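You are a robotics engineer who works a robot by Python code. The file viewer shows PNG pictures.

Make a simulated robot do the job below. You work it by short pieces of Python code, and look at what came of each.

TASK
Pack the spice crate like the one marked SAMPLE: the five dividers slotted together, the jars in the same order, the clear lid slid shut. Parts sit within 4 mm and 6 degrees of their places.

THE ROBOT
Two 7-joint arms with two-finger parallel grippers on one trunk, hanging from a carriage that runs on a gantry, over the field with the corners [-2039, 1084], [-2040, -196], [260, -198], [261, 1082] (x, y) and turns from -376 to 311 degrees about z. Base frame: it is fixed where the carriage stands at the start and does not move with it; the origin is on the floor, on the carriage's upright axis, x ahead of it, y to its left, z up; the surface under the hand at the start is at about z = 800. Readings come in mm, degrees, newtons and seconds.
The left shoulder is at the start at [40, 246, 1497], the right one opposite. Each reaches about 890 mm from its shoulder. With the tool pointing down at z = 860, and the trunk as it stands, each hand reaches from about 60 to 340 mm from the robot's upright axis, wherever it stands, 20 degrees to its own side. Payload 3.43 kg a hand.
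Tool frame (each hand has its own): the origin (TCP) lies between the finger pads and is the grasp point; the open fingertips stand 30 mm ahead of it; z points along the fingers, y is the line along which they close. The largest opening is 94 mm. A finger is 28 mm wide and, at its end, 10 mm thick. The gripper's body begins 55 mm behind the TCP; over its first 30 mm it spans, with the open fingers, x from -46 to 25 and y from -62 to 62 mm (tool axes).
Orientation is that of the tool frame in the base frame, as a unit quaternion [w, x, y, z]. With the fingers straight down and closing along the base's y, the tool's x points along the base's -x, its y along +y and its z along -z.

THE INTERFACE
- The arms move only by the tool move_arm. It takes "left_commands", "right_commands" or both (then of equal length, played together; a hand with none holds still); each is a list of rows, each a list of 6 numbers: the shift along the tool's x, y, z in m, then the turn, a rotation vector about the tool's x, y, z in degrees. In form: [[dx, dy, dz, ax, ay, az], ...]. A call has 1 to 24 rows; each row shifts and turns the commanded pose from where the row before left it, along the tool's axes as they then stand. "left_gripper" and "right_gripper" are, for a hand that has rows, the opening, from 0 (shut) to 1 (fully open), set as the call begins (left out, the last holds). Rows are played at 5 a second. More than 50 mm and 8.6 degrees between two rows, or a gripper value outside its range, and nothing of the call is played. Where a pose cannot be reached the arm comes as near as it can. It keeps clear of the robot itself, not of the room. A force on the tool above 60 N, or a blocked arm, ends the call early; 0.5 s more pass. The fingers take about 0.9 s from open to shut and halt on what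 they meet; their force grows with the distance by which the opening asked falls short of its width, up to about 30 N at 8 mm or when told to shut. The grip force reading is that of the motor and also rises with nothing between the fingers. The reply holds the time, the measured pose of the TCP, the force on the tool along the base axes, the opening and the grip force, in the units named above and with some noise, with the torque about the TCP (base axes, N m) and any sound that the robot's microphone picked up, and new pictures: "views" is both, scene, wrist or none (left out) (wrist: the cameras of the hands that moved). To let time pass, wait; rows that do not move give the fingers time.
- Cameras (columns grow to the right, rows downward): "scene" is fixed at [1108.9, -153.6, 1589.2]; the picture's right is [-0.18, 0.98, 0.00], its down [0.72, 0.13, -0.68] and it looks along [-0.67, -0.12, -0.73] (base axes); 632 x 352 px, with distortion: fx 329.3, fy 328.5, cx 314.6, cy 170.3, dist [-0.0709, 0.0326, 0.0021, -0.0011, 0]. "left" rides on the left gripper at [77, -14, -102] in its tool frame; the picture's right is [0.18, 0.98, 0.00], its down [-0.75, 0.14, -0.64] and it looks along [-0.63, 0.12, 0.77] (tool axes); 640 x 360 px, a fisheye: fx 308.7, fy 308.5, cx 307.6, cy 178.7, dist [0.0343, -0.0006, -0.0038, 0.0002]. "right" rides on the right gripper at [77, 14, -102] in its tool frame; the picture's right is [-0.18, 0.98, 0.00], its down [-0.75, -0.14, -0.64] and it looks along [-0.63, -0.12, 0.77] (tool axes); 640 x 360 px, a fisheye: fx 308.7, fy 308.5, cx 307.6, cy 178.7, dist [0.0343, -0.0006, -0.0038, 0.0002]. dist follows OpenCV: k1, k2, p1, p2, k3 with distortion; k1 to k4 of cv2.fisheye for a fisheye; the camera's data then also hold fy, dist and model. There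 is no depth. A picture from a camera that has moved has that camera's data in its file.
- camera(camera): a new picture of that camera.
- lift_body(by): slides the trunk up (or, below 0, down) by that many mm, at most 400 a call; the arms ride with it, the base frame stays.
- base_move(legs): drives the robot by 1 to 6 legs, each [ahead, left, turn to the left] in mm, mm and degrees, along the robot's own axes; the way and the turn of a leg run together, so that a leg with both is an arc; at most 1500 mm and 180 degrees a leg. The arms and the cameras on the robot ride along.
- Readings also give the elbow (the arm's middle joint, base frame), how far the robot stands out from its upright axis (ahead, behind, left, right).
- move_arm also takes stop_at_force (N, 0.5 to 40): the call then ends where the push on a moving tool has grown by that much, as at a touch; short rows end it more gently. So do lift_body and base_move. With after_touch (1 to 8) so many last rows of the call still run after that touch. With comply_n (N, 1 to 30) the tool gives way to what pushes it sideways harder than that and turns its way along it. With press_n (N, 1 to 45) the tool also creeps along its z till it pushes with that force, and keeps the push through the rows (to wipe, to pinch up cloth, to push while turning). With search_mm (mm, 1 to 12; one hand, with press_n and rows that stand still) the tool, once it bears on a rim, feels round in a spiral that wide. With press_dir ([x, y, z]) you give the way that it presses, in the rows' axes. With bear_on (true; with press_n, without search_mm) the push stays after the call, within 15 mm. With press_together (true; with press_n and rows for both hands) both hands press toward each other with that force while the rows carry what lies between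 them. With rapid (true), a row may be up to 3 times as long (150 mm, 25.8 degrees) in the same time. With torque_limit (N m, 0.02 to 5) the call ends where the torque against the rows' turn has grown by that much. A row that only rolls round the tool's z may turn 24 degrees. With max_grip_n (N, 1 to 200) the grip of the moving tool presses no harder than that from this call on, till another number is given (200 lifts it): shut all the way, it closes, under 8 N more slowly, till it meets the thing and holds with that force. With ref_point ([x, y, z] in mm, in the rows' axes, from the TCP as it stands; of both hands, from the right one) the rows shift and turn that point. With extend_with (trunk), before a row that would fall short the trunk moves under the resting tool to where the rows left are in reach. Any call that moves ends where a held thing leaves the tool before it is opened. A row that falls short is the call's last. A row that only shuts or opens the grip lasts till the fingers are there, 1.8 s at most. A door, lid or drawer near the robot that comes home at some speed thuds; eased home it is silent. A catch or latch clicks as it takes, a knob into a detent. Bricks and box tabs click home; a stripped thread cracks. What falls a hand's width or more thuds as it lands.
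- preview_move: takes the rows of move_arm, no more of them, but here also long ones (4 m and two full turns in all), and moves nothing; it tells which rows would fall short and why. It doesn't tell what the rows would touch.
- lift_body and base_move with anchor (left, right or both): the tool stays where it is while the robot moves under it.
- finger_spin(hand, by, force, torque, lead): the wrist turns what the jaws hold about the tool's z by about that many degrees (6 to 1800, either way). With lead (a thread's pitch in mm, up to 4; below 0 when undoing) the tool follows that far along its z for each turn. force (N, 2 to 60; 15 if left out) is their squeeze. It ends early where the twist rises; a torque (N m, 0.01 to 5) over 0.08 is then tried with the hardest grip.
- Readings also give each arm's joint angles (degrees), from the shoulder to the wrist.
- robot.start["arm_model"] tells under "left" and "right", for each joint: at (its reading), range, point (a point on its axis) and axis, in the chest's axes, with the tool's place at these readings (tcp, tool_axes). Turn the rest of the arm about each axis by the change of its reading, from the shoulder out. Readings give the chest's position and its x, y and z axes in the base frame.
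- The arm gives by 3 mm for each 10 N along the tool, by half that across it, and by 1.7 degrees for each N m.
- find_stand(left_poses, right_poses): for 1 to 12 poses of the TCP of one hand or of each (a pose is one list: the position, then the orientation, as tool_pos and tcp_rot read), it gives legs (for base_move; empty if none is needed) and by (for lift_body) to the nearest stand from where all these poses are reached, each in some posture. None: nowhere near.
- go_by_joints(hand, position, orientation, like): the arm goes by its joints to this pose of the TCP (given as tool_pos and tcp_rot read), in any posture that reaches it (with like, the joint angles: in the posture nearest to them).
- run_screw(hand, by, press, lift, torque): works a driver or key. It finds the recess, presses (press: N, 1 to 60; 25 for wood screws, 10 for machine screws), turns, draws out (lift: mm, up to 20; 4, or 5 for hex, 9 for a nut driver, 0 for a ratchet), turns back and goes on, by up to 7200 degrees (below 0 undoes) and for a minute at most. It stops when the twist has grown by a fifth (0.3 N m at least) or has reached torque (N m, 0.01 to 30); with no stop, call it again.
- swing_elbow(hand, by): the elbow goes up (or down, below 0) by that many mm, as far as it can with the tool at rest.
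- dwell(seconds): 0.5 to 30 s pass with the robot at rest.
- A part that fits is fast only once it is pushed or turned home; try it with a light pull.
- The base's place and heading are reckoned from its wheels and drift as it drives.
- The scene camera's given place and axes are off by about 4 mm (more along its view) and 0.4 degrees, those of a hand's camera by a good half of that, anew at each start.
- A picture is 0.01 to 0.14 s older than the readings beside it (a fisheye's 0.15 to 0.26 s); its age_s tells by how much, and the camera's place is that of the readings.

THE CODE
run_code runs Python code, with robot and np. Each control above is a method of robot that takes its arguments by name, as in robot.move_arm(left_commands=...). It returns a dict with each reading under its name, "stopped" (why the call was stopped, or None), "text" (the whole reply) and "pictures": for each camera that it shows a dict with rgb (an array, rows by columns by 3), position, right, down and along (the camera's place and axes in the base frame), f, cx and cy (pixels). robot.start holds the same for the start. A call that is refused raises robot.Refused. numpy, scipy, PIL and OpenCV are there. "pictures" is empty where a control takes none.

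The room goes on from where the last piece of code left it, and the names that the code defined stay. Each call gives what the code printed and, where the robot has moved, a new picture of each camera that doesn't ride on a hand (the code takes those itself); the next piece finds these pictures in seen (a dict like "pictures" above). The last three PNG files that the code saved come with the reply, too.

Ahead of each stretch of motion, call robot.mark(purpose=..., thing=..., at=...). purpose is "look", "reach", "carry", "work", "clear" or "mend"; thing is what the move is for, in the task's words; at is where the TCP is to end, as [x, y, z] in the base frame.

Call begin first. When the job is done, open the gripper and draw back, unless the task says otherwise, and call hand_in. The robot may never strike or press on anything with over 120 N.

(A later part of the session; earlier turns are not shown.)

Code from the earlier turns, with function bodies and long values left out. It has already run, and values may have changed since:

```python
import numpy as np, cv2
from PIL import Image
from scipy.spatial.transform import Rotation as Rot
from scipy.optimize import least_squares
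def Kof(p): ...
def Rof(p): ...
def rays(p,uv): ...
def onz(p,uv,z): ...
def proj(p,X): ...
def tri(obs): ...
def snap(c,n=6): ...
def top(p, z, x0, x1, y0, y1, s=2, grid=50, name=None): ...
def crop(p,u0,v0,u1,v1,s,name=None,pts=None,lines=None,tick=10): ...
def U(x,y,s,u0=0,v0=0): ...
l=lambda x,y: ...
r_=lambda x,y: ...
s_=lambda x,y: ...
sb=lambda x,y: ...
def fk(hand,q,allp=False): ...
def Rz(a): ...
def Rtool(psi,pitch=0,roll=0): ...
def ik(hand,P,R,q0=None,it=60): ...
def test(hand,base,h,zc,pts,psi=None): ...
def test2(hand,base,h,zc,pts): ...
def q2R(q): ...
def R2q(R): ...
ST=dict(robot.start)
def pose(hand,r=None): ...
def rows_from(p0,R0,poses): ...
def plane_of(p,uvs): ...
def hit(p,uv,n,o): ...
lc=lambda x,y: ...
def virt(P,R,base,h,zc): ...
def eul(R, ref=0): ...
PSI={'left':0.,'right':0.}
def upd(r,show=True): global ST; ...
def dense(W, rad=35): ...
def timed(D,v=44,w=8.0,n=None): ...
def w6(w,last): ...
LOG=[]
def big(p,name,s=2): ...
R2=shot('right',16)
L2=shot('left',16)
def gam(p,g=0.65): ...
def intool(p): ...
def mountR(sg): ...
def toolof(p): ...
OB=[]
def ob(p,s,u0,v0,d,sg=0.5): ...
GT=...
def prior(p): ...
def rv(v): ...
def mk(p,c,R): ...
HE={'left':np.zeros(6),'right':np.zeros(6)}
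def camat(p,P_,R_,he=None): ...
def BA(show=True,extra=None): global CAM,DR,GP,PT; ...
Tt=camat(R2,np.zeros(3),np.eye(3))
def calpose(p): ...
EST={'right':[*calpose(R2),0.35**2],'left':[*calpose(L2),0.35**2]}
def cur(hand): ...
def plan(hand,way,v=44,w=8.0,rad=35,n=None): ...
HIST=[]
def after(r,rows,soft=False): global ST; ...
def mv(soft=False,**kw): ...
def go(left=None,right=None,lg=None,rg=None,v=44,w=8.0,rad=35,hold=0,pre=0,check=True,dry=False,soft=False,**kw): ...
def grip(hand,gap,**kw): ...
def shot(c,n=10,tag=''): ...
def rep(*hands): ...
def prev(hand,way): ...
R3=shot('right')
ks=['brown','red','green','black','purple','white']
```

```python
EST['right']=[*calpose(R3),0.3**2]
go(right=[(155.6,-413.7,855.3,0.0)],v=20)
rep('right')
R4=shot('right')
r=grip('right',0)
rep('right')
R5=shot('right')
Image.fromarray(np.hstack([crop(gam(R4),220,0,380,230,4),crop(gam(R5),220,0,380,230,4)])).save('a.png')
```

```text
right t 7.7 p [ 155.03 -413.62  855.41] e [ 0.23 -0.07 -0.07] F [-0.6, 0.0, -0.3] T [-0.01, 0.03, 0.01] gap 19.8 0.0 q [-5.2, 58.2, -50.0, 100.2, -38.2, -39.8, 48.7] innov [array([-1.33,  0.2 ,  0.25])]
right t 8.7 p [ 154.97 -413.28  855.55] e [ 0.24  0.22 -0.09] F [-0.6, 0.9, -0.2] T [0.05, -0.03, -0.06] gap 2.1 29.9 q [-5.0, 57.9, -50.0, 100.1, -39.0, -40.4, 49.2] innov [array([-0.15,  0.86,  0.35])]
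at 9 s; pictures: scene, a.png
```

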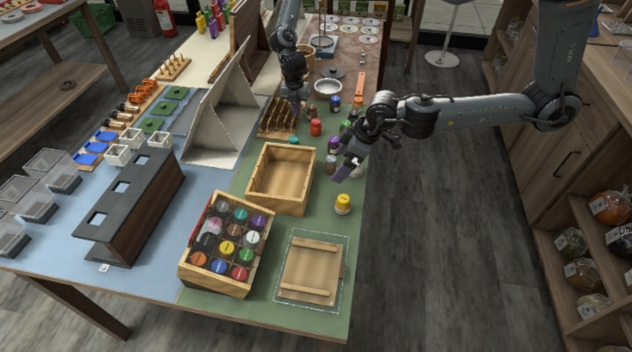

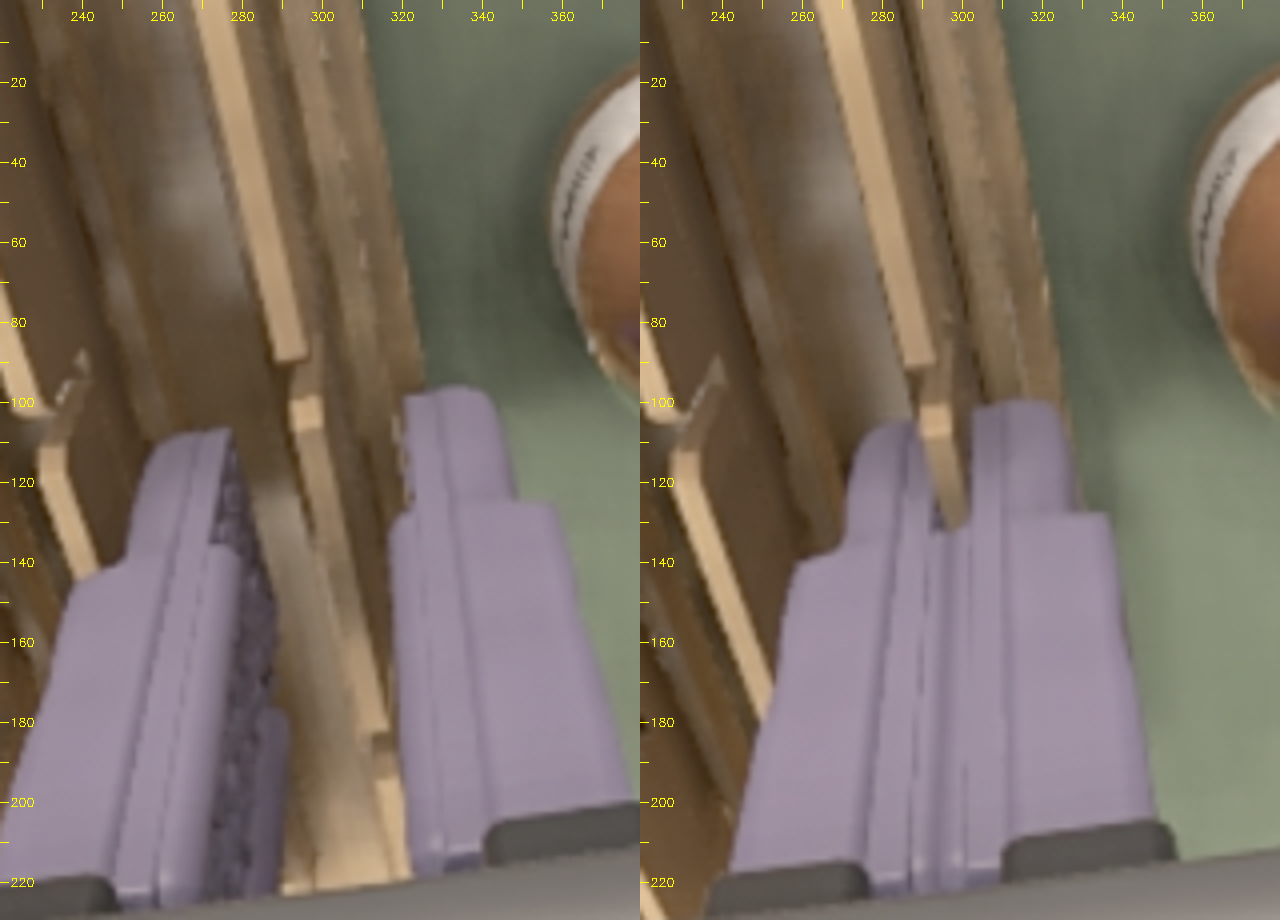

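```python
robot.mark(purpose='carry',thing='first short divider',at=[529,-380.7,855])
go(right=[(155.3,-413.5,945,0.2),(529,-380.7,950,-89.1),(529,-380.7,936,-89.1)],rad=[25,20],hold=1)
rep()
R6=shot('right',16);L6=shot('left',16)
big(gam(R6,.8),'r.png');crop(gam(L6),140,30,410,240,5,'a.png')
```

```text
left t 12.4 p [ 503.07 -199.5   975.78] e [-90.1  -24.94   0.07] F [-0.1, 0.6, 0.1] T [0.0, -0.03, 0.02] gap 93.9 0.0 q [-20.0, 16.0, -28.3, 115.7, -21.0, -64.5, 8.9] innov []
right t 12.4 p [ 528.8  -379.92  934.87] e [-89.02  -0.09  -0.15] F [0.1, 0.4, -0.4] T [-0.02, 0.05, -0.02] gap 2.1 30.1 q [37.3, 9.7, -56.7, 63.9, -75.4, -53.3, 164.2] innov [array([-0.22,  0.83, -1.2 ])]
at 12 s; pictures: scene, r.png, a.png
```

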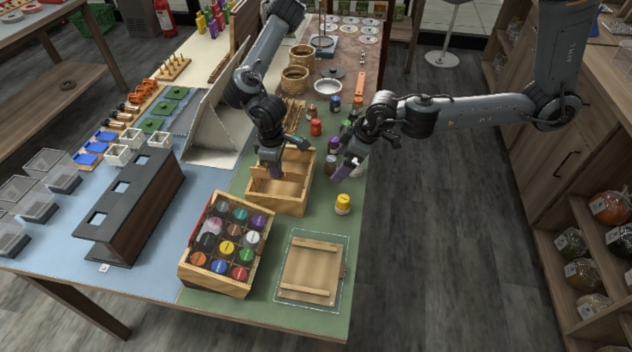

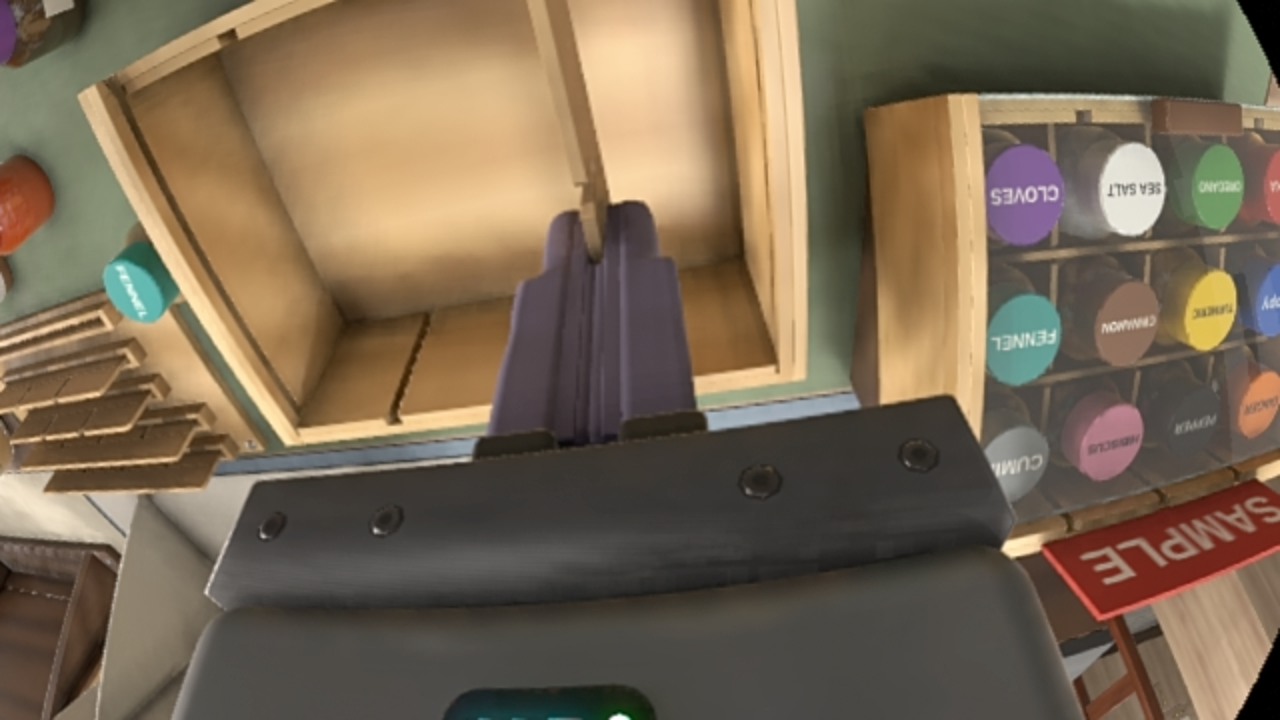

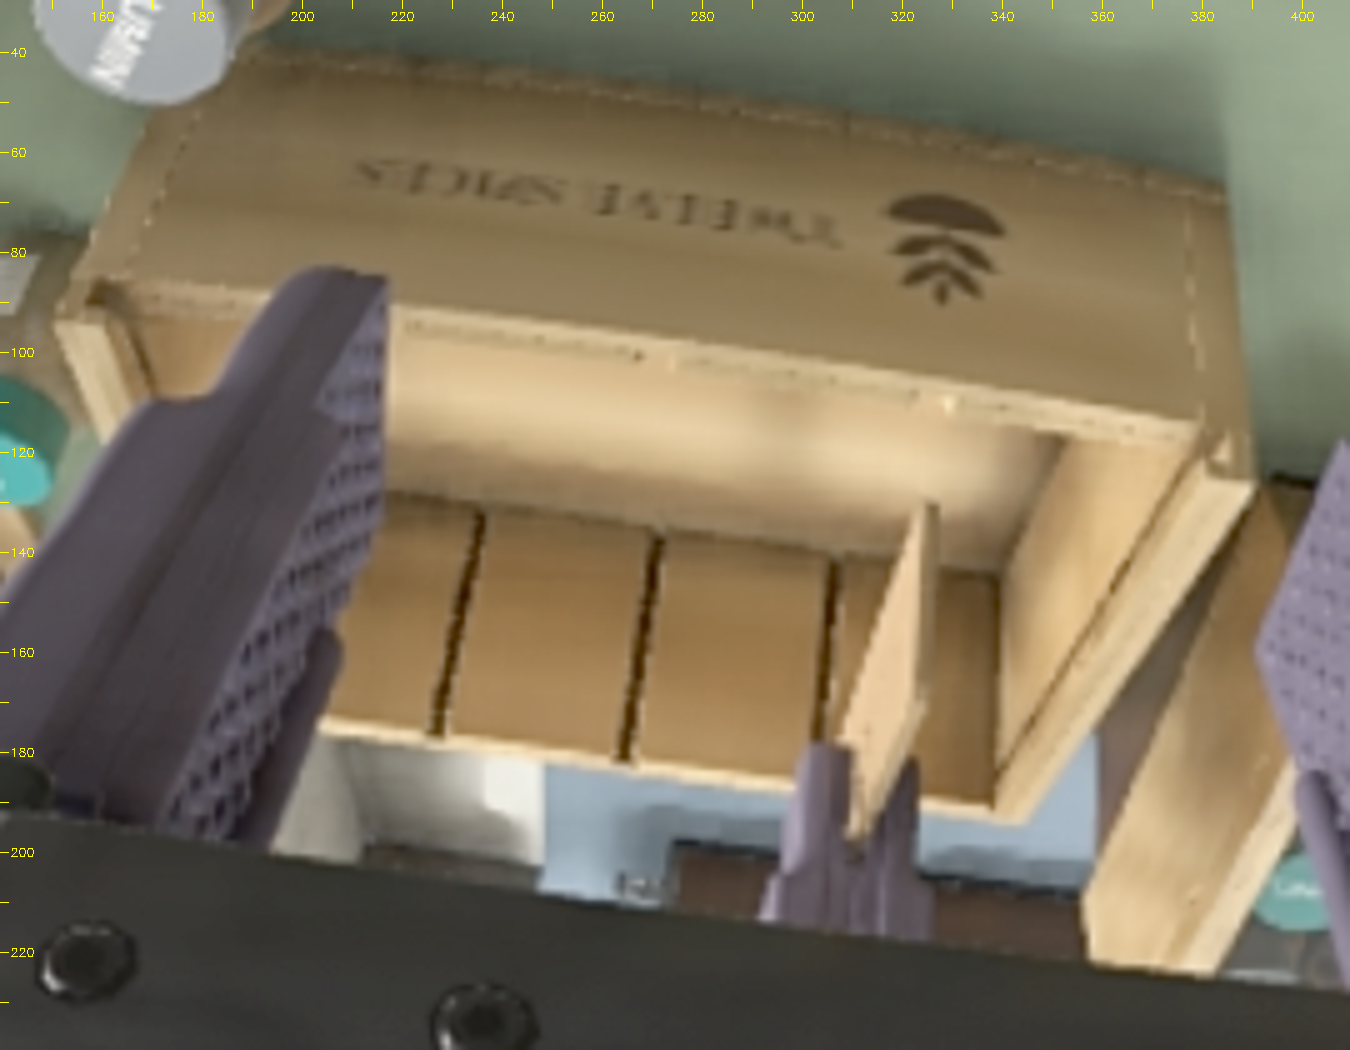

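```python
crop(gam(R6,.8),30,0,240,235,6,'a.png')
crop(gam(R6,.8),250,0,420,210,6,'b.png')
crop(gam(L6,.9),285,100,345,205,12,'c.png',tick=5)
```

```text
at 12 s; pictures: a.png, b.png, c.png
```

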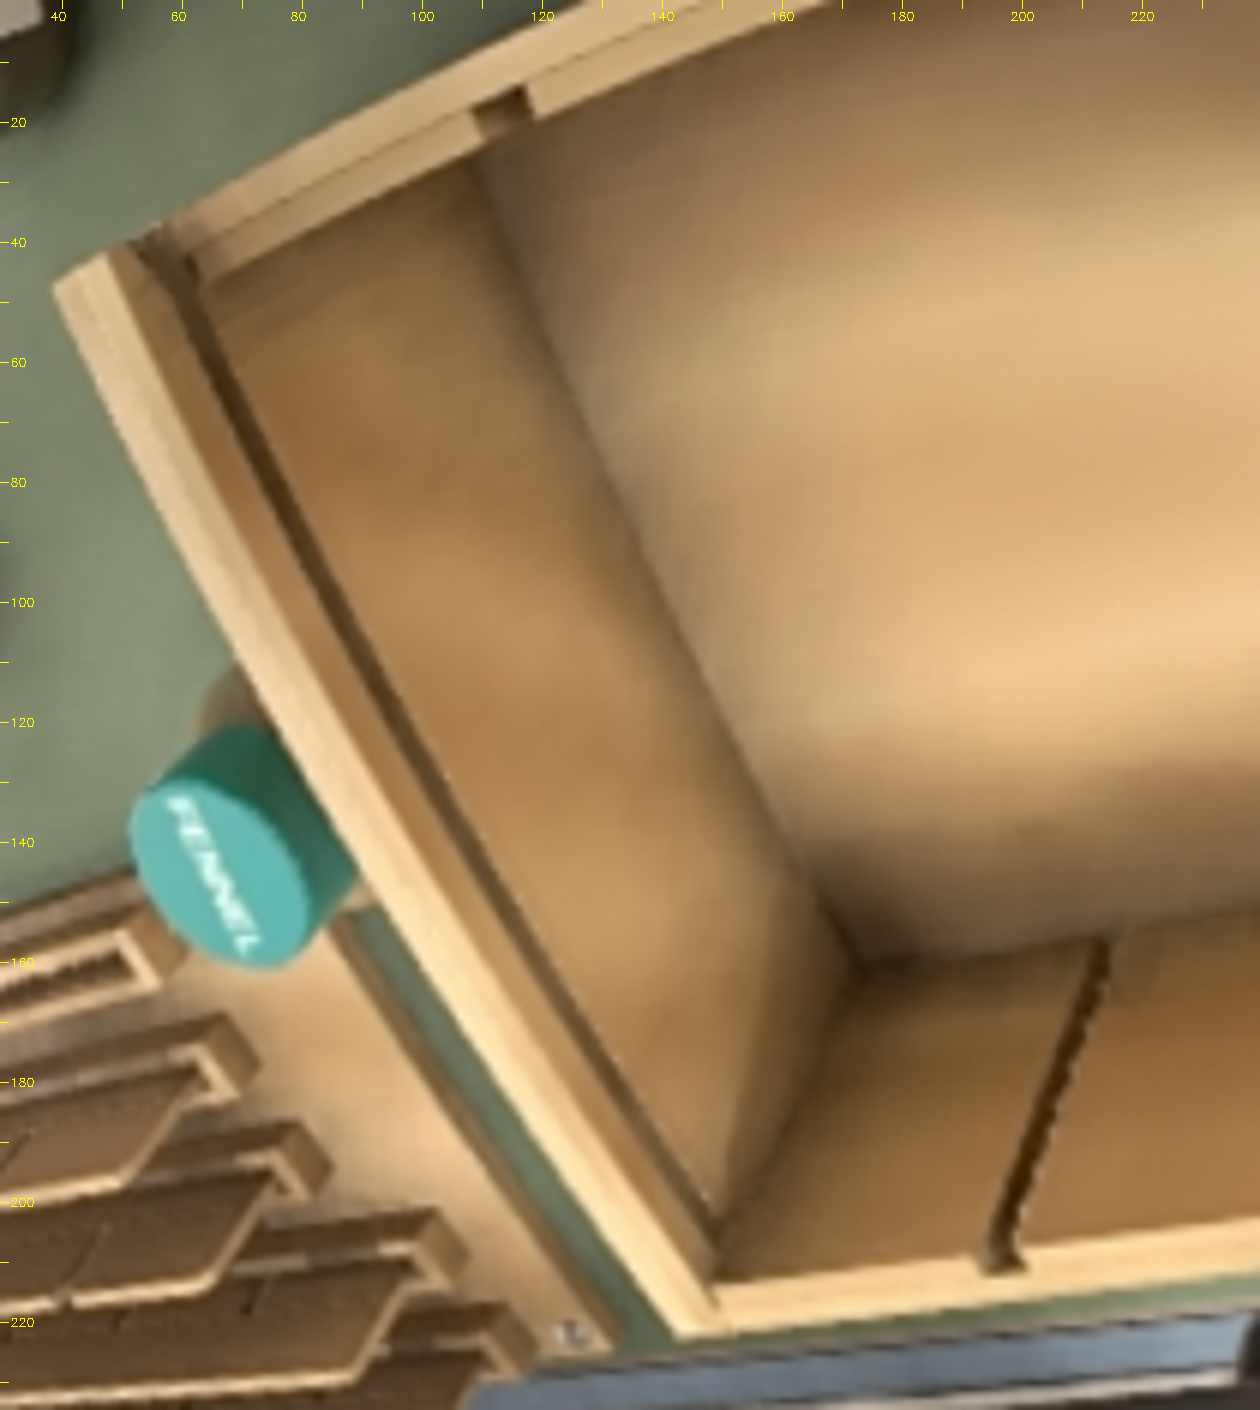

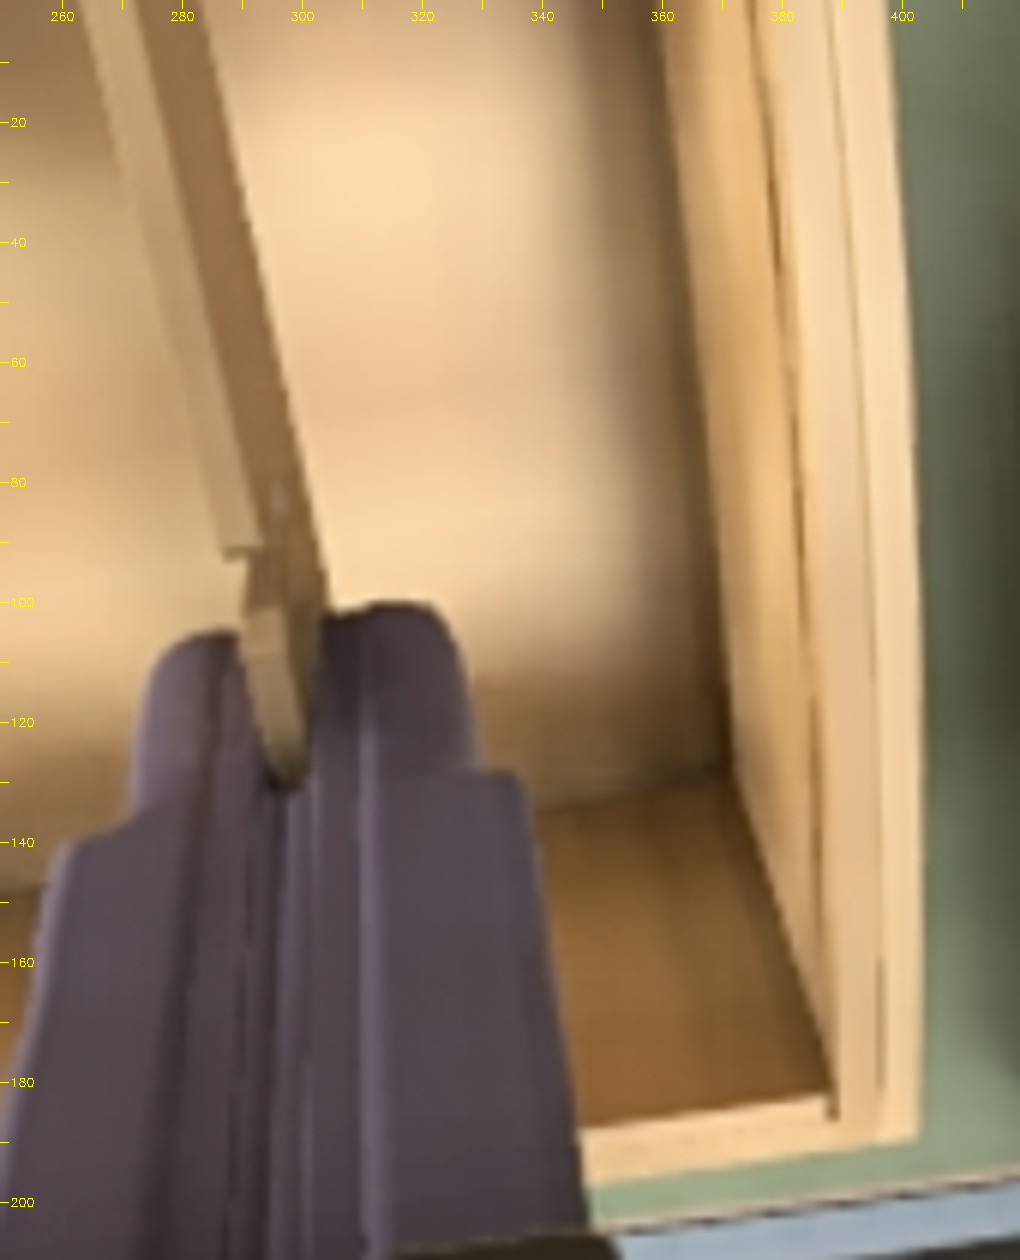

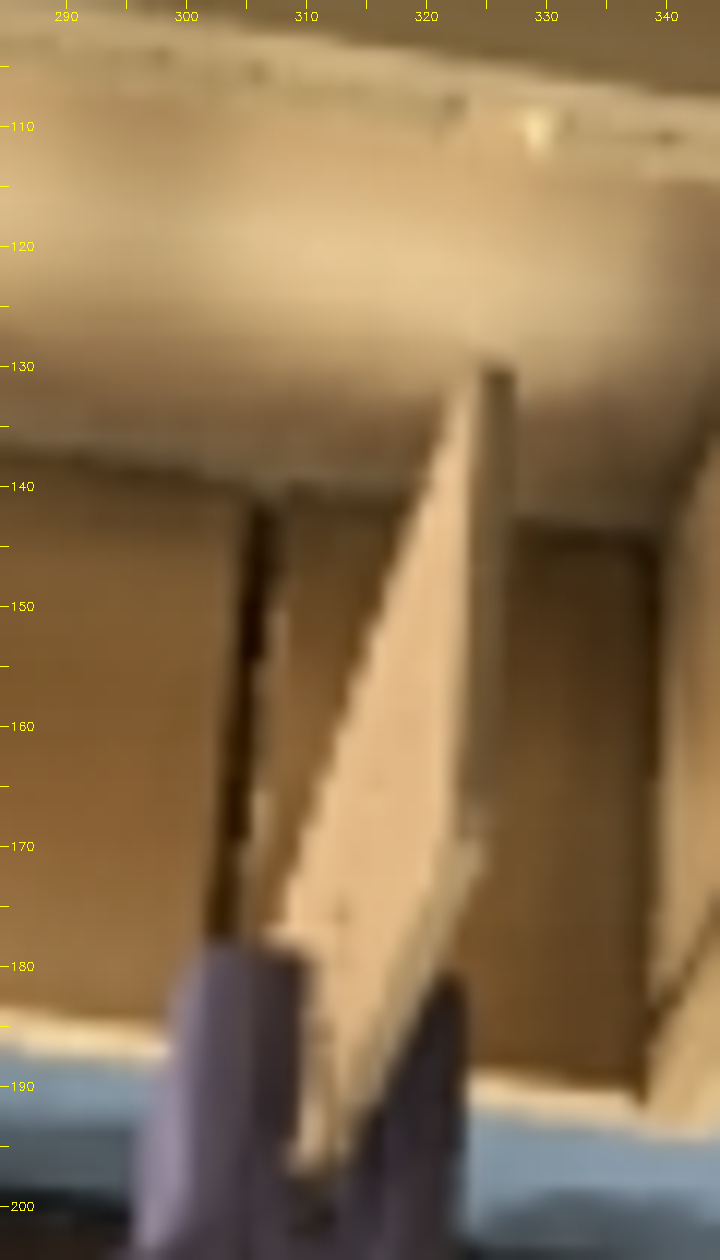

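```python
ob(R6,6,30,0,{'c-+':(52,287),'c--':(677,1338),'it--':(712,1283),'gd1':(1003,1273),'g1':(996,1250),'fd1':(497,96),'f1':(511,131),'gb1':(1101,938),'teal':(219,873),'rs+-':(572,1335)},0.4)
ob(R6,6,30,0,{'ib--':(860,968)},0.8)
ob(R6,6,250,0,{'c+-':(918,1137),'it+-':(832,1095),'ib+-':(729,765)},0.5)
ob(L6,5,140,30,{'gb1':(482,511),'gb2':(656,535),'gb3':(834,560),'g1':(437,736),'g2':(624,761),'c-+':(55,320),'c++':(1256,486),'c+-':(1019,824),'b++':(1226,187),'ib+-':(997,573),'it+-':(995,806),'fd2':(660,355)},0.5)
ob(L6,12,285,100,{'fd3':(507,105)},0.5)
CN=['cx','cy','yaw','a','b','te','tl','zf','zt','zfr','p','gd','ztab']
CR0=np.array([479,-381.5,0.9,98.5,73.5,9,8,804.5,875,863,49.8,4,799])
def cpts(c):
    cx,cy,yaw,a,b,te,tl,zf,zt,zfr,p,gd,ztab=c;D={}
    for s,ns in ((1,'+'),(-1,'-')):
        for t,nt in ((1,'+'),(-1,'-')):
            D['c'+ns+nt]=(s*(a+te),t*(b+tl),zt);D['b'+ns+nt]=(s*(a+te),t*(b+tl),ztab)
            D['it'+ns+nt]=(s*a,t*b,zt if t<0 else zfr);D['ib'+ns+nt]=(s*a,t*b,zf)
    for k in (1,2,3):
        u=(k-2)*p
        D['gb%d'%k]=(u,-b,zf);D['g%d'%k]=(u,-b,zt);D['gd%d'%k]=(u,-b-gd,zt);D['f%d'%k]=(u,b,zfr);D['fd%d'%k]=(u,b+gd,zfr);D['fb%d'%k]=(u,b,zf)
    R=Rz(yaw);return {k:R@np.array(v)+[cx,cy,0] for k,v in D.items()}
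CK=set(cpts(CR0))
def BA(show=()):
    global PT,DR,GP,CR
    pics=[]
    for o in OB:
        if not any(o[0] is p for p in pics): pics.append(o[0])
    names=[k for k in dict.fromkeys(o[1] for o in OB) if sum(o[1]==k for o in OB)>1 and k not in CK]
    X0=np.array([tri([(o[0],o[2]) for o in OB if o[1]==k])[0] for k in names])
    ck=sorted(CK);alln=names+ck
    per=[[(alln.index(o[1]),o[2],o[3]) for o in OB if o[0] is p and o[1] in alln] for p in pics]
    per=[(np.array([a[0] for a in x],int),np.array([a[1] for a in x]).reshape(-1,2),np.array([a[2] for a in x])) for x in per]
    pri=[prior(p) if p['hand']!='scene' else None for p in pics]
    npc=len(pics);nc=len(CR0)
    def cams(x):
        he={'left':x[:6],'right':x[6:12]};dr=x[12:15];out=[]
        for i,p in enumerate(pics):
            d=x[21+6*i:27+6*i]
            if p['hand']=='scene': q=mk(p,p['position']+d[:3],rv(d[3:])@Rof(p))
            else: q=camat(p,pri[i][0]+d[:3],rv(d[3:])@pri[i][1],he[p['hand']])
            if p['t']<4: q=mk(p,Rz(dr[2])@(q['position']-[250,-30,0])+[250+dr[0],-30+dr[1],0],Rz(dr[2])@Rof(q))
            out.append(q)
        return out
    def pts(x):
        D=cpts(x[-nc:]);return np.r_[x[21+6*npc:-nc].reshape(-1,3),[D[k] for k in ck]]
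    def res(x):
        X=pts(x);r=[]
        for q,(ix,uv,sg) in zip(cams(x),per):
            if len(ix): r.append(((proj(q,X[ix])-uv)/sg[:,None]).ravel())
        r[:]=[np.sign(a)*np.sqrt(2*2.25*(np.sqrt(1+a*a/2.25)-1)) for a in r]
        a,zt,y1,y2,xs,zs=x[15:21]
        for c,he,p in (('left',x[:6],L2),('right',x[6:12],R2)):
            q=camat(p,np.zeros(3),np.eye(3),he)
            r.append(((proj(q,[[a,-47,zt],[-a,-47,zt],[a,47,zt],[-a,47,zt]])-GT[c][0])/0.6).ravel())
            r.append(((proj(q,[[xs,-y2,zs],[xs,-y1,zs],[xs,y1,zs],[xs,y2,zs]])-GT[c][1])/0.5).ravel())
            r.append(he/[1.5,1.5,1.5,.22,.22,.22])
        r.append([(a-14)/0.6,(zt-30)/0.7,(xs-24)/3])
        r.append(x[12:15]/[4,4,0.4]);r.append((x[-nc:]-CR0)/5)
        for i,p in enumerate(pics):
            d=x[21+6*i:27+6*i]; r.append(d/([4,4,4,.4,.4,.4] if p['hand']=='scene' else [p.get('sp',.55)]*3+[.06]*3))
        return np.concatenate(r)
    x0=np.r_[np.zeros(15),14,30,22,40,23,-60.5,np.zeros(6*npc),X0.ravel(),CR0]
    s=least_squares(res,x0,method='lm',xtol=1e-6,ftol=1e-6);x=s.x
    HE['left']=x[:6];HE['right']=x[6:12];DR=x[12:15];GP=x[15:21];CR=x[-nc:]
    PT=dict(zip(alln,pts(x)))
    for i,(p,q) in enumerate(zip(pics,cams(x))): p['cal']={k:v for k,v in q.items() if k!='cal'};p['dpose']=x[21+6*i:27+6*i]
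    sd=np.sqrt(np.diag(np.linalg.inv(s.jac.T@s.jac)))
    print('chi',np.sqrt(2*s.cost/(len(s.fun)-len(x))),'HE',HE,'drift',DR)
    print({k:(round(float(v),2),round(float(e),2)) for k,v,e in zip(CN,CR,sd[-nc:])})
    for p in pics: print(p['hand'],p['t'],p['dpose'],{o[1]:tuple((proj(p['cal'],PT[o[1]])[0]-o[2]).round(1).tolist()) for o in OB if o[0] is p and o[1] in PT and any(p is s_ for s_ in show)})
BA([R6,L6])
Tt=camat(R6,np.zeros(3),np.eye(3))
b6=lambda x,y:U(x,y,6,250,0)
print('top edges z=10',onz(Tt,[b6(86,0),b6(133,0),b6(222,548),b6(262,548),b6(245,640),b6(285,638)],10))
print('bottom edge z=50',onz(Tt,[b6(203,0),b6(328,575)],50))
P_,R_=calpose(R6);print('tool',P_,eul(R_))
c12=lambda x,y:U(x,y,12,285,100)
for uv in [c12(498,370),c12(468,820),c12(465,860)]:
    X=hit(L6['cal'],uv,R_[:,0],P_+R_[:,0]*76.5);print(X,R_.T@(X-P_))
X=hit(L6['cal'],c12(268,940),R_[:,0],P_-R_[:,0]*76.5);print(X,R_.T@(X-P_))
```

```text
chi 1.0244933164662526 HE {'left': array([-2.59, -1.45, -0.72, -0.09, -0.09, -0.01]), 'right': array([-1.55,  1.37, -0.09, -0.02, -0.05,  0.02])} drift [ 1.14 -1.93 -0.03]
{'cx': (478.49, 0.35), 'cy': (-380.29, 0.49), 'yaw': (1.06, 0.09), 'a': (96.68, 0.33), 'b': (72.92, 0.23), 'te': (11.28, 0.31), 'tl': (9.07, 0.26), 'zf': (806.03, 0.82), 'zt': (875.44, 0.67), 'zfr': (864.07, 0.71), 'p': (50.04, 0.2), 'gd': (4.02, 0.27), 'ztab': (798.89, 0.94)}
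right 5.0 [-0.25 -0.21 -0.42 -0.01 -0.    0.01] {}
right 2.3 [ 0.52 -1.13  0.49 -0.01 -0.01 -0.03] {}
left 5.0 [-0.77  0.62 -0.49  0.03  0.01 -0.04] {}
left 0 [ 0.    0.15  0.59 -0.01 -0.02  0.  ] {}
right 0 [-0.55  0.99 -0.13  0.02  0.05 -0.  ] {}
scene 0 [ 2.38 -2.66 -1.04 -0.2  -0.29  0.2 ] {}
right 6.5 [ 0.24  0.78 -0.41 -0.01  0.01  0.  ] {}
right 12.4 [ 0.67 -1.11  0.43 -0.09  0.02  0.03] {'c-+': (-0.1, -0.7), 'c--': (0.3, 0.1), 'it--': (-0.6, 0.9), 'gd1': (0.3, 0.0), 'g1': (-0.6, 0.3), 'fd1': (0.2, -0.1), 'f1': (0.2, 0.0), 'gb1': (1.4, -0.0), 'teal': (-0.0, 0.0), 'rs+-': (0.2, 0.5), 'ib--': (0.0, 2.8), 'c+-': (-0.0, -0.5), 'it+-': (-0.9, -0.5), 'ib+-': (0.1, 3.3)}
left 12.4 [-0.07  0.01 -0.06  0.02 -0.03  0.03] {'gb1': (0.2, -0.2), 'gb2': (0.8, -0.3), 'gb3': (0.7, -0.3), 'g1': (-0.5, -0.6), 'g2': (0.2, -0.4), 'c-+': (-0.0, 0.2), 'c++': (-0.4, -0.2), 'c+-': (1.0, 0.2), 'b++': (0.1, -0.1), 'ib+-': (0.5, 1.9), 'it+-': (-0.7, 0.2), 'fd2': (-0.8, -0.1), 'fd3': (-0.2, 0.5)}
top edges z=10 [[65.16 -1.45 10.  ]
 [64.55  1.2  10.  ]
 [28.83 -1.31 10.  ]
 [28.32  1.26 10.  ]
 [21.92 -1.27 10.  ]
 [21.56  1.4  10.  ]]
bottom edge z=50 [[59.41  1.34 50.  ]
 [ 7.76  1.32 50.  ]]
tool [ 529.47 -381.04  935.3 ] [-88.99  -0.18  -0.13]
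[ 528.11 -304.7   885.9 ] [76.5  -0.12 49.16]
[ 527.84 -304.59  922.58] [76.5  -0.31 12.48]
[ 527.8  -304.58  925.61] [76.5  -0.34  9.45]
[ 534.76 -457.69  859.78] [-76.5    3.77  75.77]
at 12 s; pictures: none, as the robot has not moved
```

```python
EST['right']=[P_+np.array([0,0.3,0]),R_,0.3**2]
def cw(u,v,z=0):
    return Rz(CR[2])@np.array([u,v,z],float)+[CR[0],CR[1],0]
def down(hand,xy,e,zs,F=3,soft=False,**kw):
    # first row takes the sideways correction, then straight down through the heights zs
    P=[(np.array([xy[0],xy[1],z]),Rtool(*e)) for z in zs]
    return mv(soft=soft,**{hand+'_commands':rows_from(*EST[hand][:2],P)},stop_at_force=F,**kw)
tg=cw(50,0);print(tg)
r=down('right',tg,(CR[2]-90,0,0),[932,928.5,926.5,925,923.5,922,920,918])
rep('right')
R7=shot('right',12);L7=shot('left',12)
crop(gam(L7,.9),285,90,345,205,10,'c.png',tick=5);big(gam(R7,.8),'r.png')
```

```text
[ 528.48 -379.36    0.  ]
STOPPED: stopped in row 6 (right hand): the force on the tool changed by as much as was asked; the commanded pose now lies on the row's line, as far along as the tool got
right t 14.1 p [ 528.23 -379.99  923.84] e [-88.92  -0.16  -0.19] F [0.1, 0.7, -0.7] T [-0.03, 0.03, -0.03] gap 2.1 30.2 q [36.9, 9.6, -57.5, 62.6, -72.6, -52.9, 162.0] innov [array([-0.25, -0.63,  5.84])]
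at 14 s; pictures: scene, c.png, r.png
```

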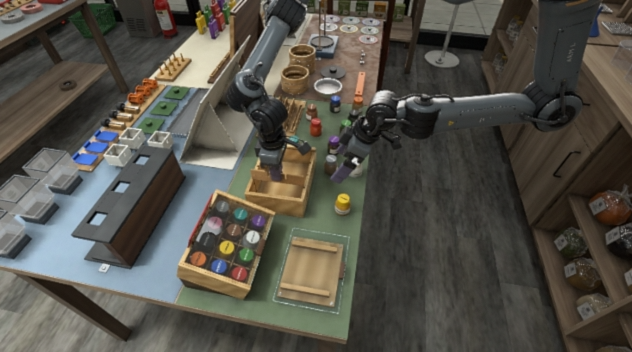

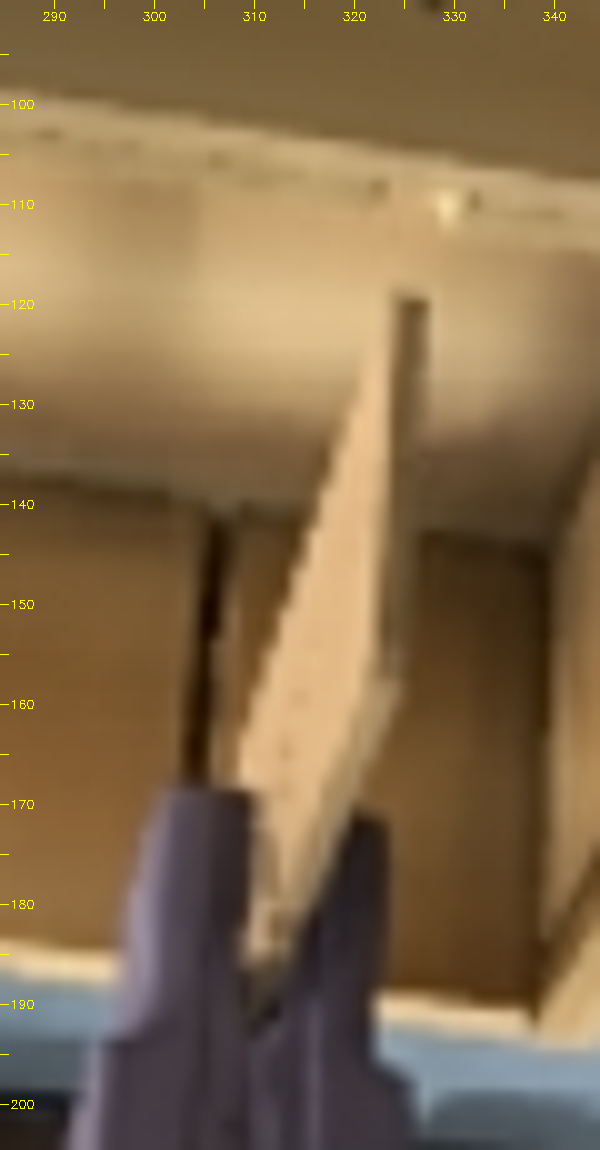

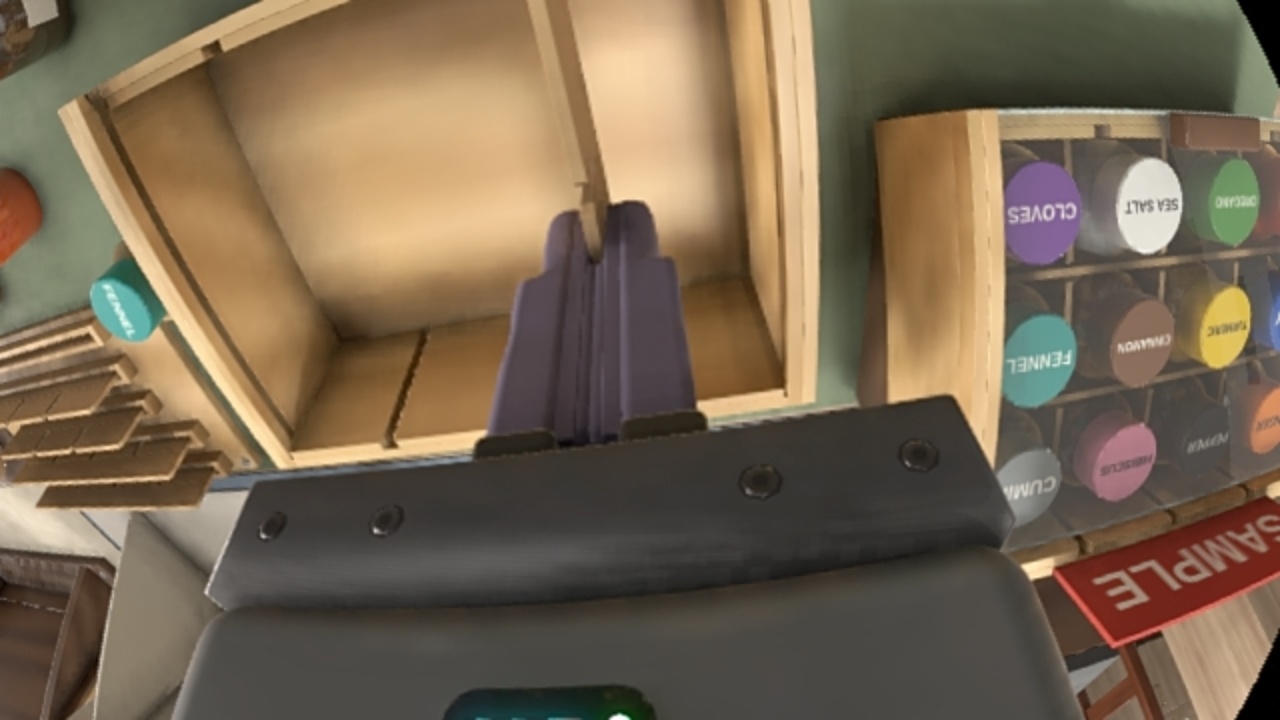

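```python
ks=['c-+','c--','it--','gd1','g1','fd1','f1','gb1','teal','rs+-','c+-','it+-']
crop(gam(R7,.8),20,0,230,245,6,'a.png',pts=proj(R7['cal'],[PT[k] for k in ks]))
crop(gam(R7,.8),250,0,420,215,6,'b.png',pts=proj(R7['cal'],[PT[k] for k in ks]))
print(r['text'])
```

```text
time_s: 14.1
left_tool_pos: [503.9, -199.0, 975.1]
left_tcp_rot: [0.152, 0.691, 0.69, -0.153]
left_ft_force: [-0.9, -0.3, 0.0]
left_torque: [0.02, -0.01, -0.01]
left_finger_gap: 93.9
left_grasp_force: 0.0
left_joint angles: [-20.0, 16.0, -28.4, 115.7, -20.9, -64.5, 8.9]
left_elbow: [451.0, 233.5, 1177.0]
right_tool_pos: [528.3, -379.9, 924.5]
right_tcp_rot: [0.002, 0.701, 0.714, 0.001]
right_ft_force: [0.1, 0.7, -0.7]
right_torque: [-0.03, 0.03, -0.03]
right_finger_gap: 2.1
right_grasp_force: 30.2
right_joint angles: [36.9, 9.6, -57.5, 62.6, -72.6, -52.9, 162.0]
right_elbow: [236.4, -407.1, 1236.7]
right joints allow a turn about the tool's z of: [140.0, -360.0]
trunk travel left (down, up): [-650.0, 131.0]
robot x, y, heading: [251.7, -29.2, -45.3]
stands out: [531.0, 121.0, 398.0, 361.0]
chest position: [252.1, -28.9, 1497.5]
chest axes: [[0.7051, -0.7091, 0.0], [0.7091, 0.7051, 0.0], [0.0, 0.0, 1.0]]
stopped in row 6 (right hand): the force on the tool changed by as much as was asked; the commanded pose now lies on the row's line, as far along as the tool got
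at 14 s; pictures: a.png, b.png
```

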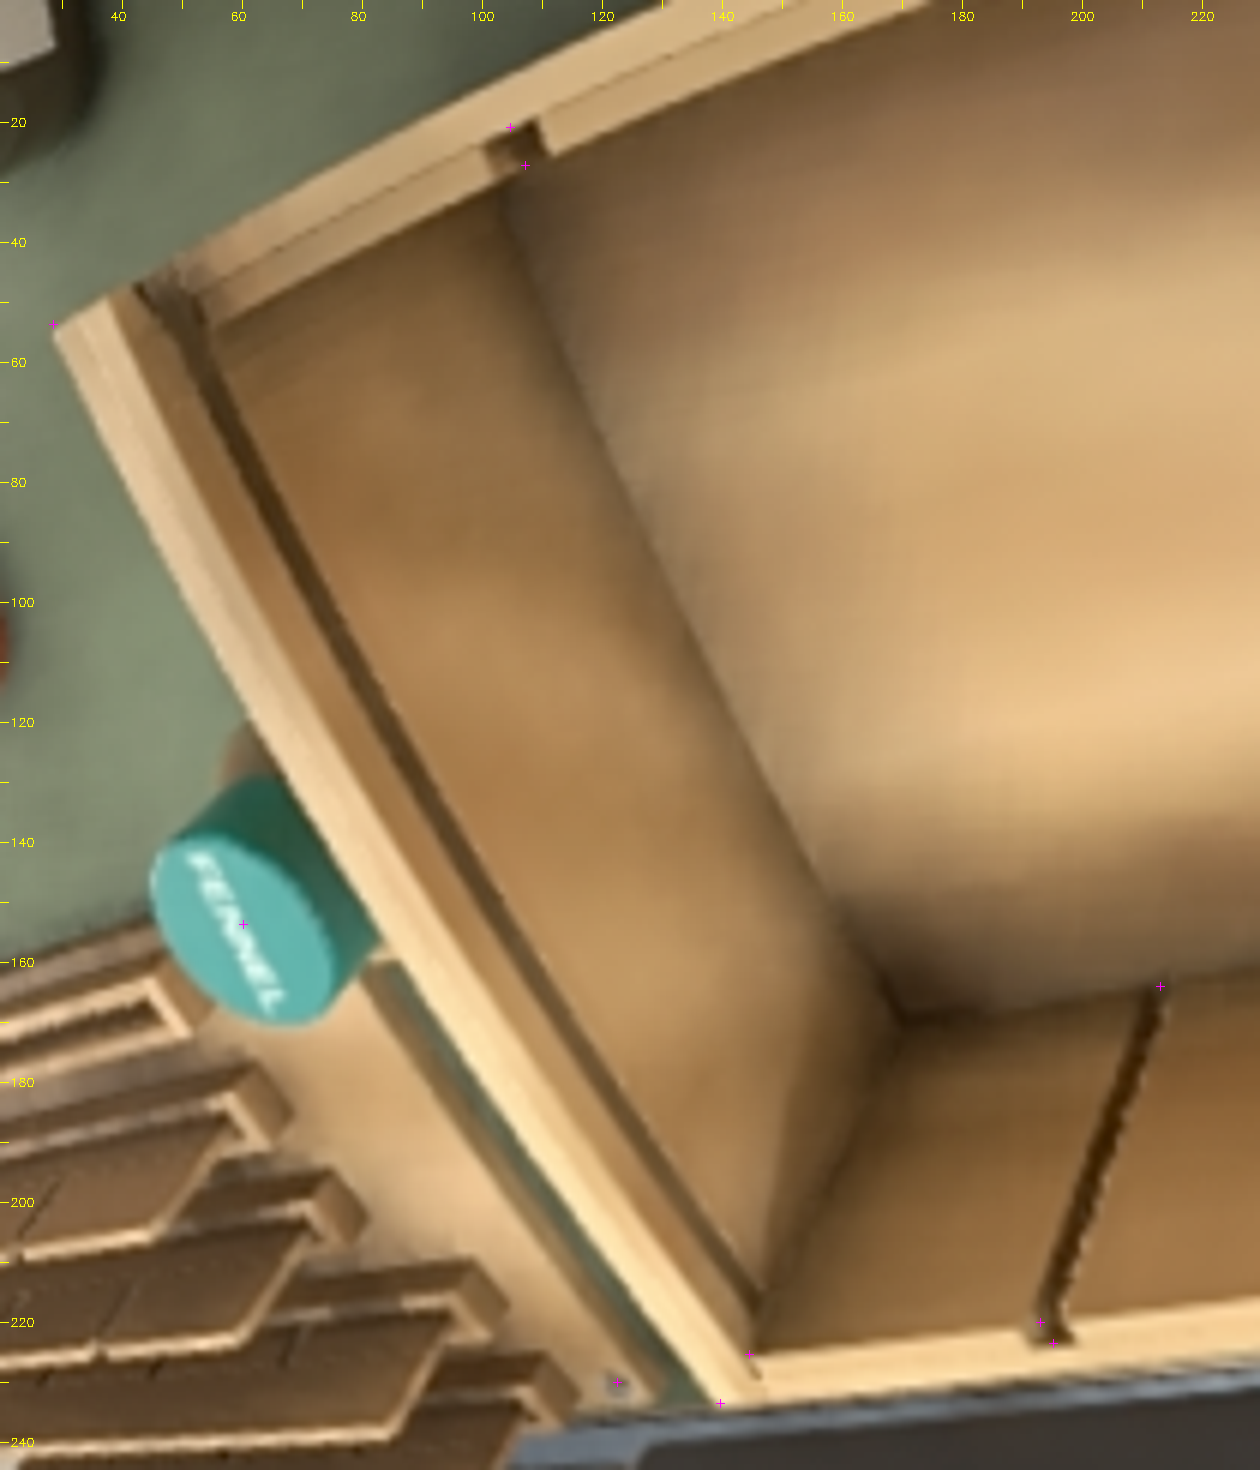

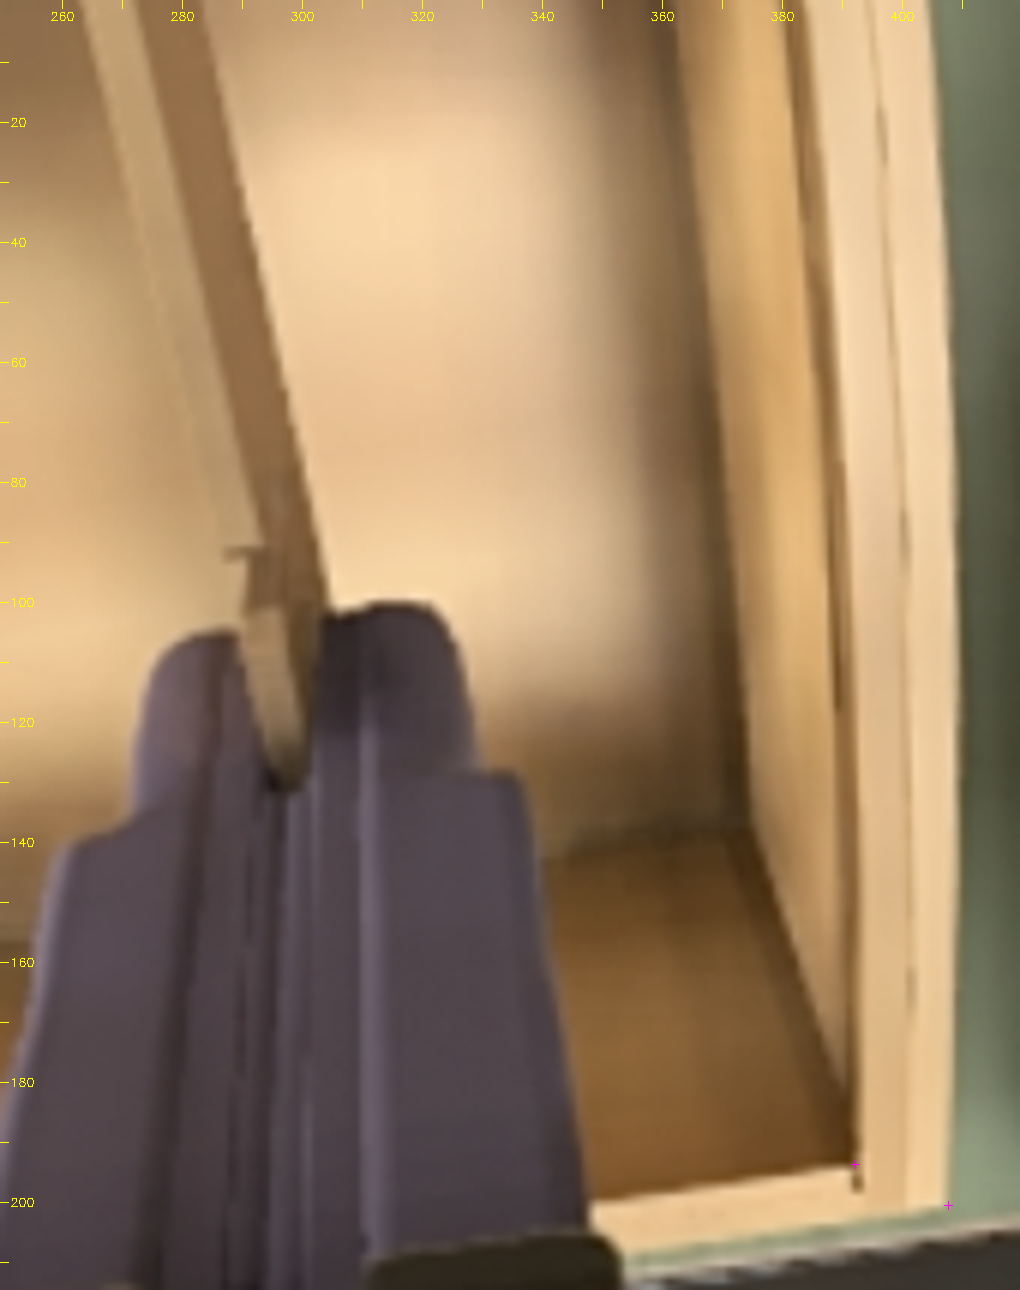

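```python
ob(R7,6,20,0,{'c-+':(53,333),'c--':(713,1413),'it--':(752,1356),'gd1':(1050,1346),'g1':(1044,1322),'fd1':(511,131),'f1':(524,167),'teal':(238,930),'rs+-':(618,1385)},0.4)
ob(R7,6,250,0,{'c+-':(947,1207),'it+-':(858,1165)},0.5)
OB[:]=[o for o in OB if not o[1].startswith('ib') and not (o[1]=='gb1' and o[0] is R6)]
BA([R6,R7])
P_,R_=calpose(R7);print('tool',P_,eul(R_))
def toc(X): return (np.array(X)-[CR[0],CR[1],0])@Rz(CR[2])
Tt=camat(R7,np.zeros(3),np.eye(3))
print('slot',onz(Tt,[b6(222,548),b6(262,548),b6(245,640),b6(285,638)],10).mean(0))
print('ends (crate frame)',toc(P_+R_@[76.5,0,50]),toc(P_+R_@[-76.5,0,50]))
L7['cal']=L6['cal']
X=hit(L7['cal'],U(412,297,10,285,90),R_[:,0],P_+R_[:,0]*76.5);print('near end by left camera',toc(X))
print('front mouth by left',toc(onz(L7['cal'],[U(380,187,10,285,90),U(465,195,10,285,90)],CR[9])))
# rectified wall tops
def rect(p,z,u0,u1,v0,v1,s=10,marks=()):
    us=np.arange(u0,u1,1/s);vs=np.arange(v0,v1,1/s);UU,VV=np.meshgrid(us,vs)
    X=np.c_[UU.ravel(),VV.ravel(),np.full(UU.size,z)]@Rz(CR[2]).T+[CR[0],CR[1],0]
    uv=proj(p['cal'],X).astype(np.float32)
    im=cv2.remap(gam(p,.8)['rgb'],uv[:,0].reshape(UU.shape),uv[:,1].reshape(UU.shape),cv2.INTER_CUBIC)
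    st=5 if s>=8 else 10
    for u in np.arange(np.ceil(u0/st)*st,u1,st):
        c=int(round((u-u0)*s));cv2.line(im,(c,0),(c,8),(255,255,0),1)
        if u%(2*st)==0: cv2.putText(im,str(int(u)),(c-10,20),0,0.4,(255,255,0),1)
    for v in np.arange(np.ceil(v0/st)*st,v1,st):
        c=int(round((v-v0)*s));cv2.line(im,(0,c),(8,c),(255,255,0),1)
        if v%(2*st)==0: cv2.putText(im,str(int(v)),(10,c+4),0,0.4,(255,255,0),1)
    for u,v in marks: cv2.drawMarker(im,(int(round((u-u0)*s)),int(round((v-v0)*s))),(255,0,255),cv2.MARKER_CROSS,9,1)
    return im
Image.fromarray(np.vstack([rect(R7,CR[8],-112,-12,-90,-62,12),rect(R7,CR[9],-112,-12,62,90,12),rect(R7,CR[8],20,120,-90,-62,12)])).save('a.png')
```

```text
chi 0.9443179314834186 HE {'left': array([-2.58, -1.39, -0.68, -0.06, -0.11, -0.02]), 'right': array([-1.61,  1.35, -0.09, -0.03, -0.01,  0.04])} drift [ 1.03 -1.96 -0.02]
{'cx': (478.39, 0.31), 'cy': (-380.4, 0.42), 'yaw': (1.06, 0.08), 'a': (96.94, 0.31), 'b': (73.08, 0.2), 'te': (11.16, 0.27), 'tl': (8.79, 0.2), 'zf': (806.67, 0.81), 'zt': (875.33, 0.64), 'zfr': (864.04, 0.67), 'p': (49.94, 0.19), 'gd': (3.86, 0.2), 'ztab': (798.69, 0.9)}
right 5.0 [-0.21 -0.26 -0.39 -0.01 -0.    0.01] {}
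right 2.3 [ 0.55 -1.08  0.5  -0.01 -0.01 -0.03] {}
left 5.0 [-0.79  0.59 -0.47  0.03  0.01 -0.05] {}
left 0 [-0.06  0.18  0.53 -0.01 -0.02  0.  ] {}
right 0 [-0.52  0.92 -0.11  0.02  0.05 -0.  ] {}
scene 0 [ 2.62 -2.72 -1.21 -0.21 -0.28  0.19] {}
right 6.5 [ 0.2   0.76 -0.36 -0.01  0.01  0.01] {}
right 12.4 [ 0.66 -1.16  0.44 -0.08  0.05  0.04] {'c-+': (0.1, -0.4), 'c--': (0.2, 0.1), 'it--': (-0.6, 1.1), 'gd1': (0.5, 0.1), 'g1': (-0.3, 0.5), 'fd1': (0.4, 0.1), 'f1': (0.3, -0.1), 'teal': (-0.4, 0.2), 'rs+-': (0.3, 0.6), 'c+-': (0.1, -0.4), 'it+-': (-0.6, -0.3)}
left 12.4 [-0.1  -0.02 -0.06  0.01 -0.02  0.03] {}
right 14.1 [ 0.05  0.17 -0.08  0.01 -0.03 -0.02] {'c-+': (-0.1, -0.4), 'c--': (1.0, -1.2), 'it--': (-0.6, 0.3), 'gd1': (0.7, -0.1), 'g1': (-0.4, 0.6), 'fd1': (-0.2, 0.1), 'f1': (0.0, 0.1), 'teal': (0.4, -0.2), 'rs+-': (-0.1, -0.1), 'c+-': (0.2, -0.1), 'it+-': (-0.3, 0.3)}
tool [ 528.29 -379.82  923.76] [-88.94  -0.15  -0.23]
slot [25.19  0.01 10.  ]
ends (crate frame) [ 50.09  76.02 873.55] [ 50.11 -76.98 873.96]
near end by left camera [ 49.97  76.02 875.11]
front mouth by left [[ 46.38  76.79 864.04]
 [ 53.96  77.61 864.04]]
at 14 s; pictures: a.png
```

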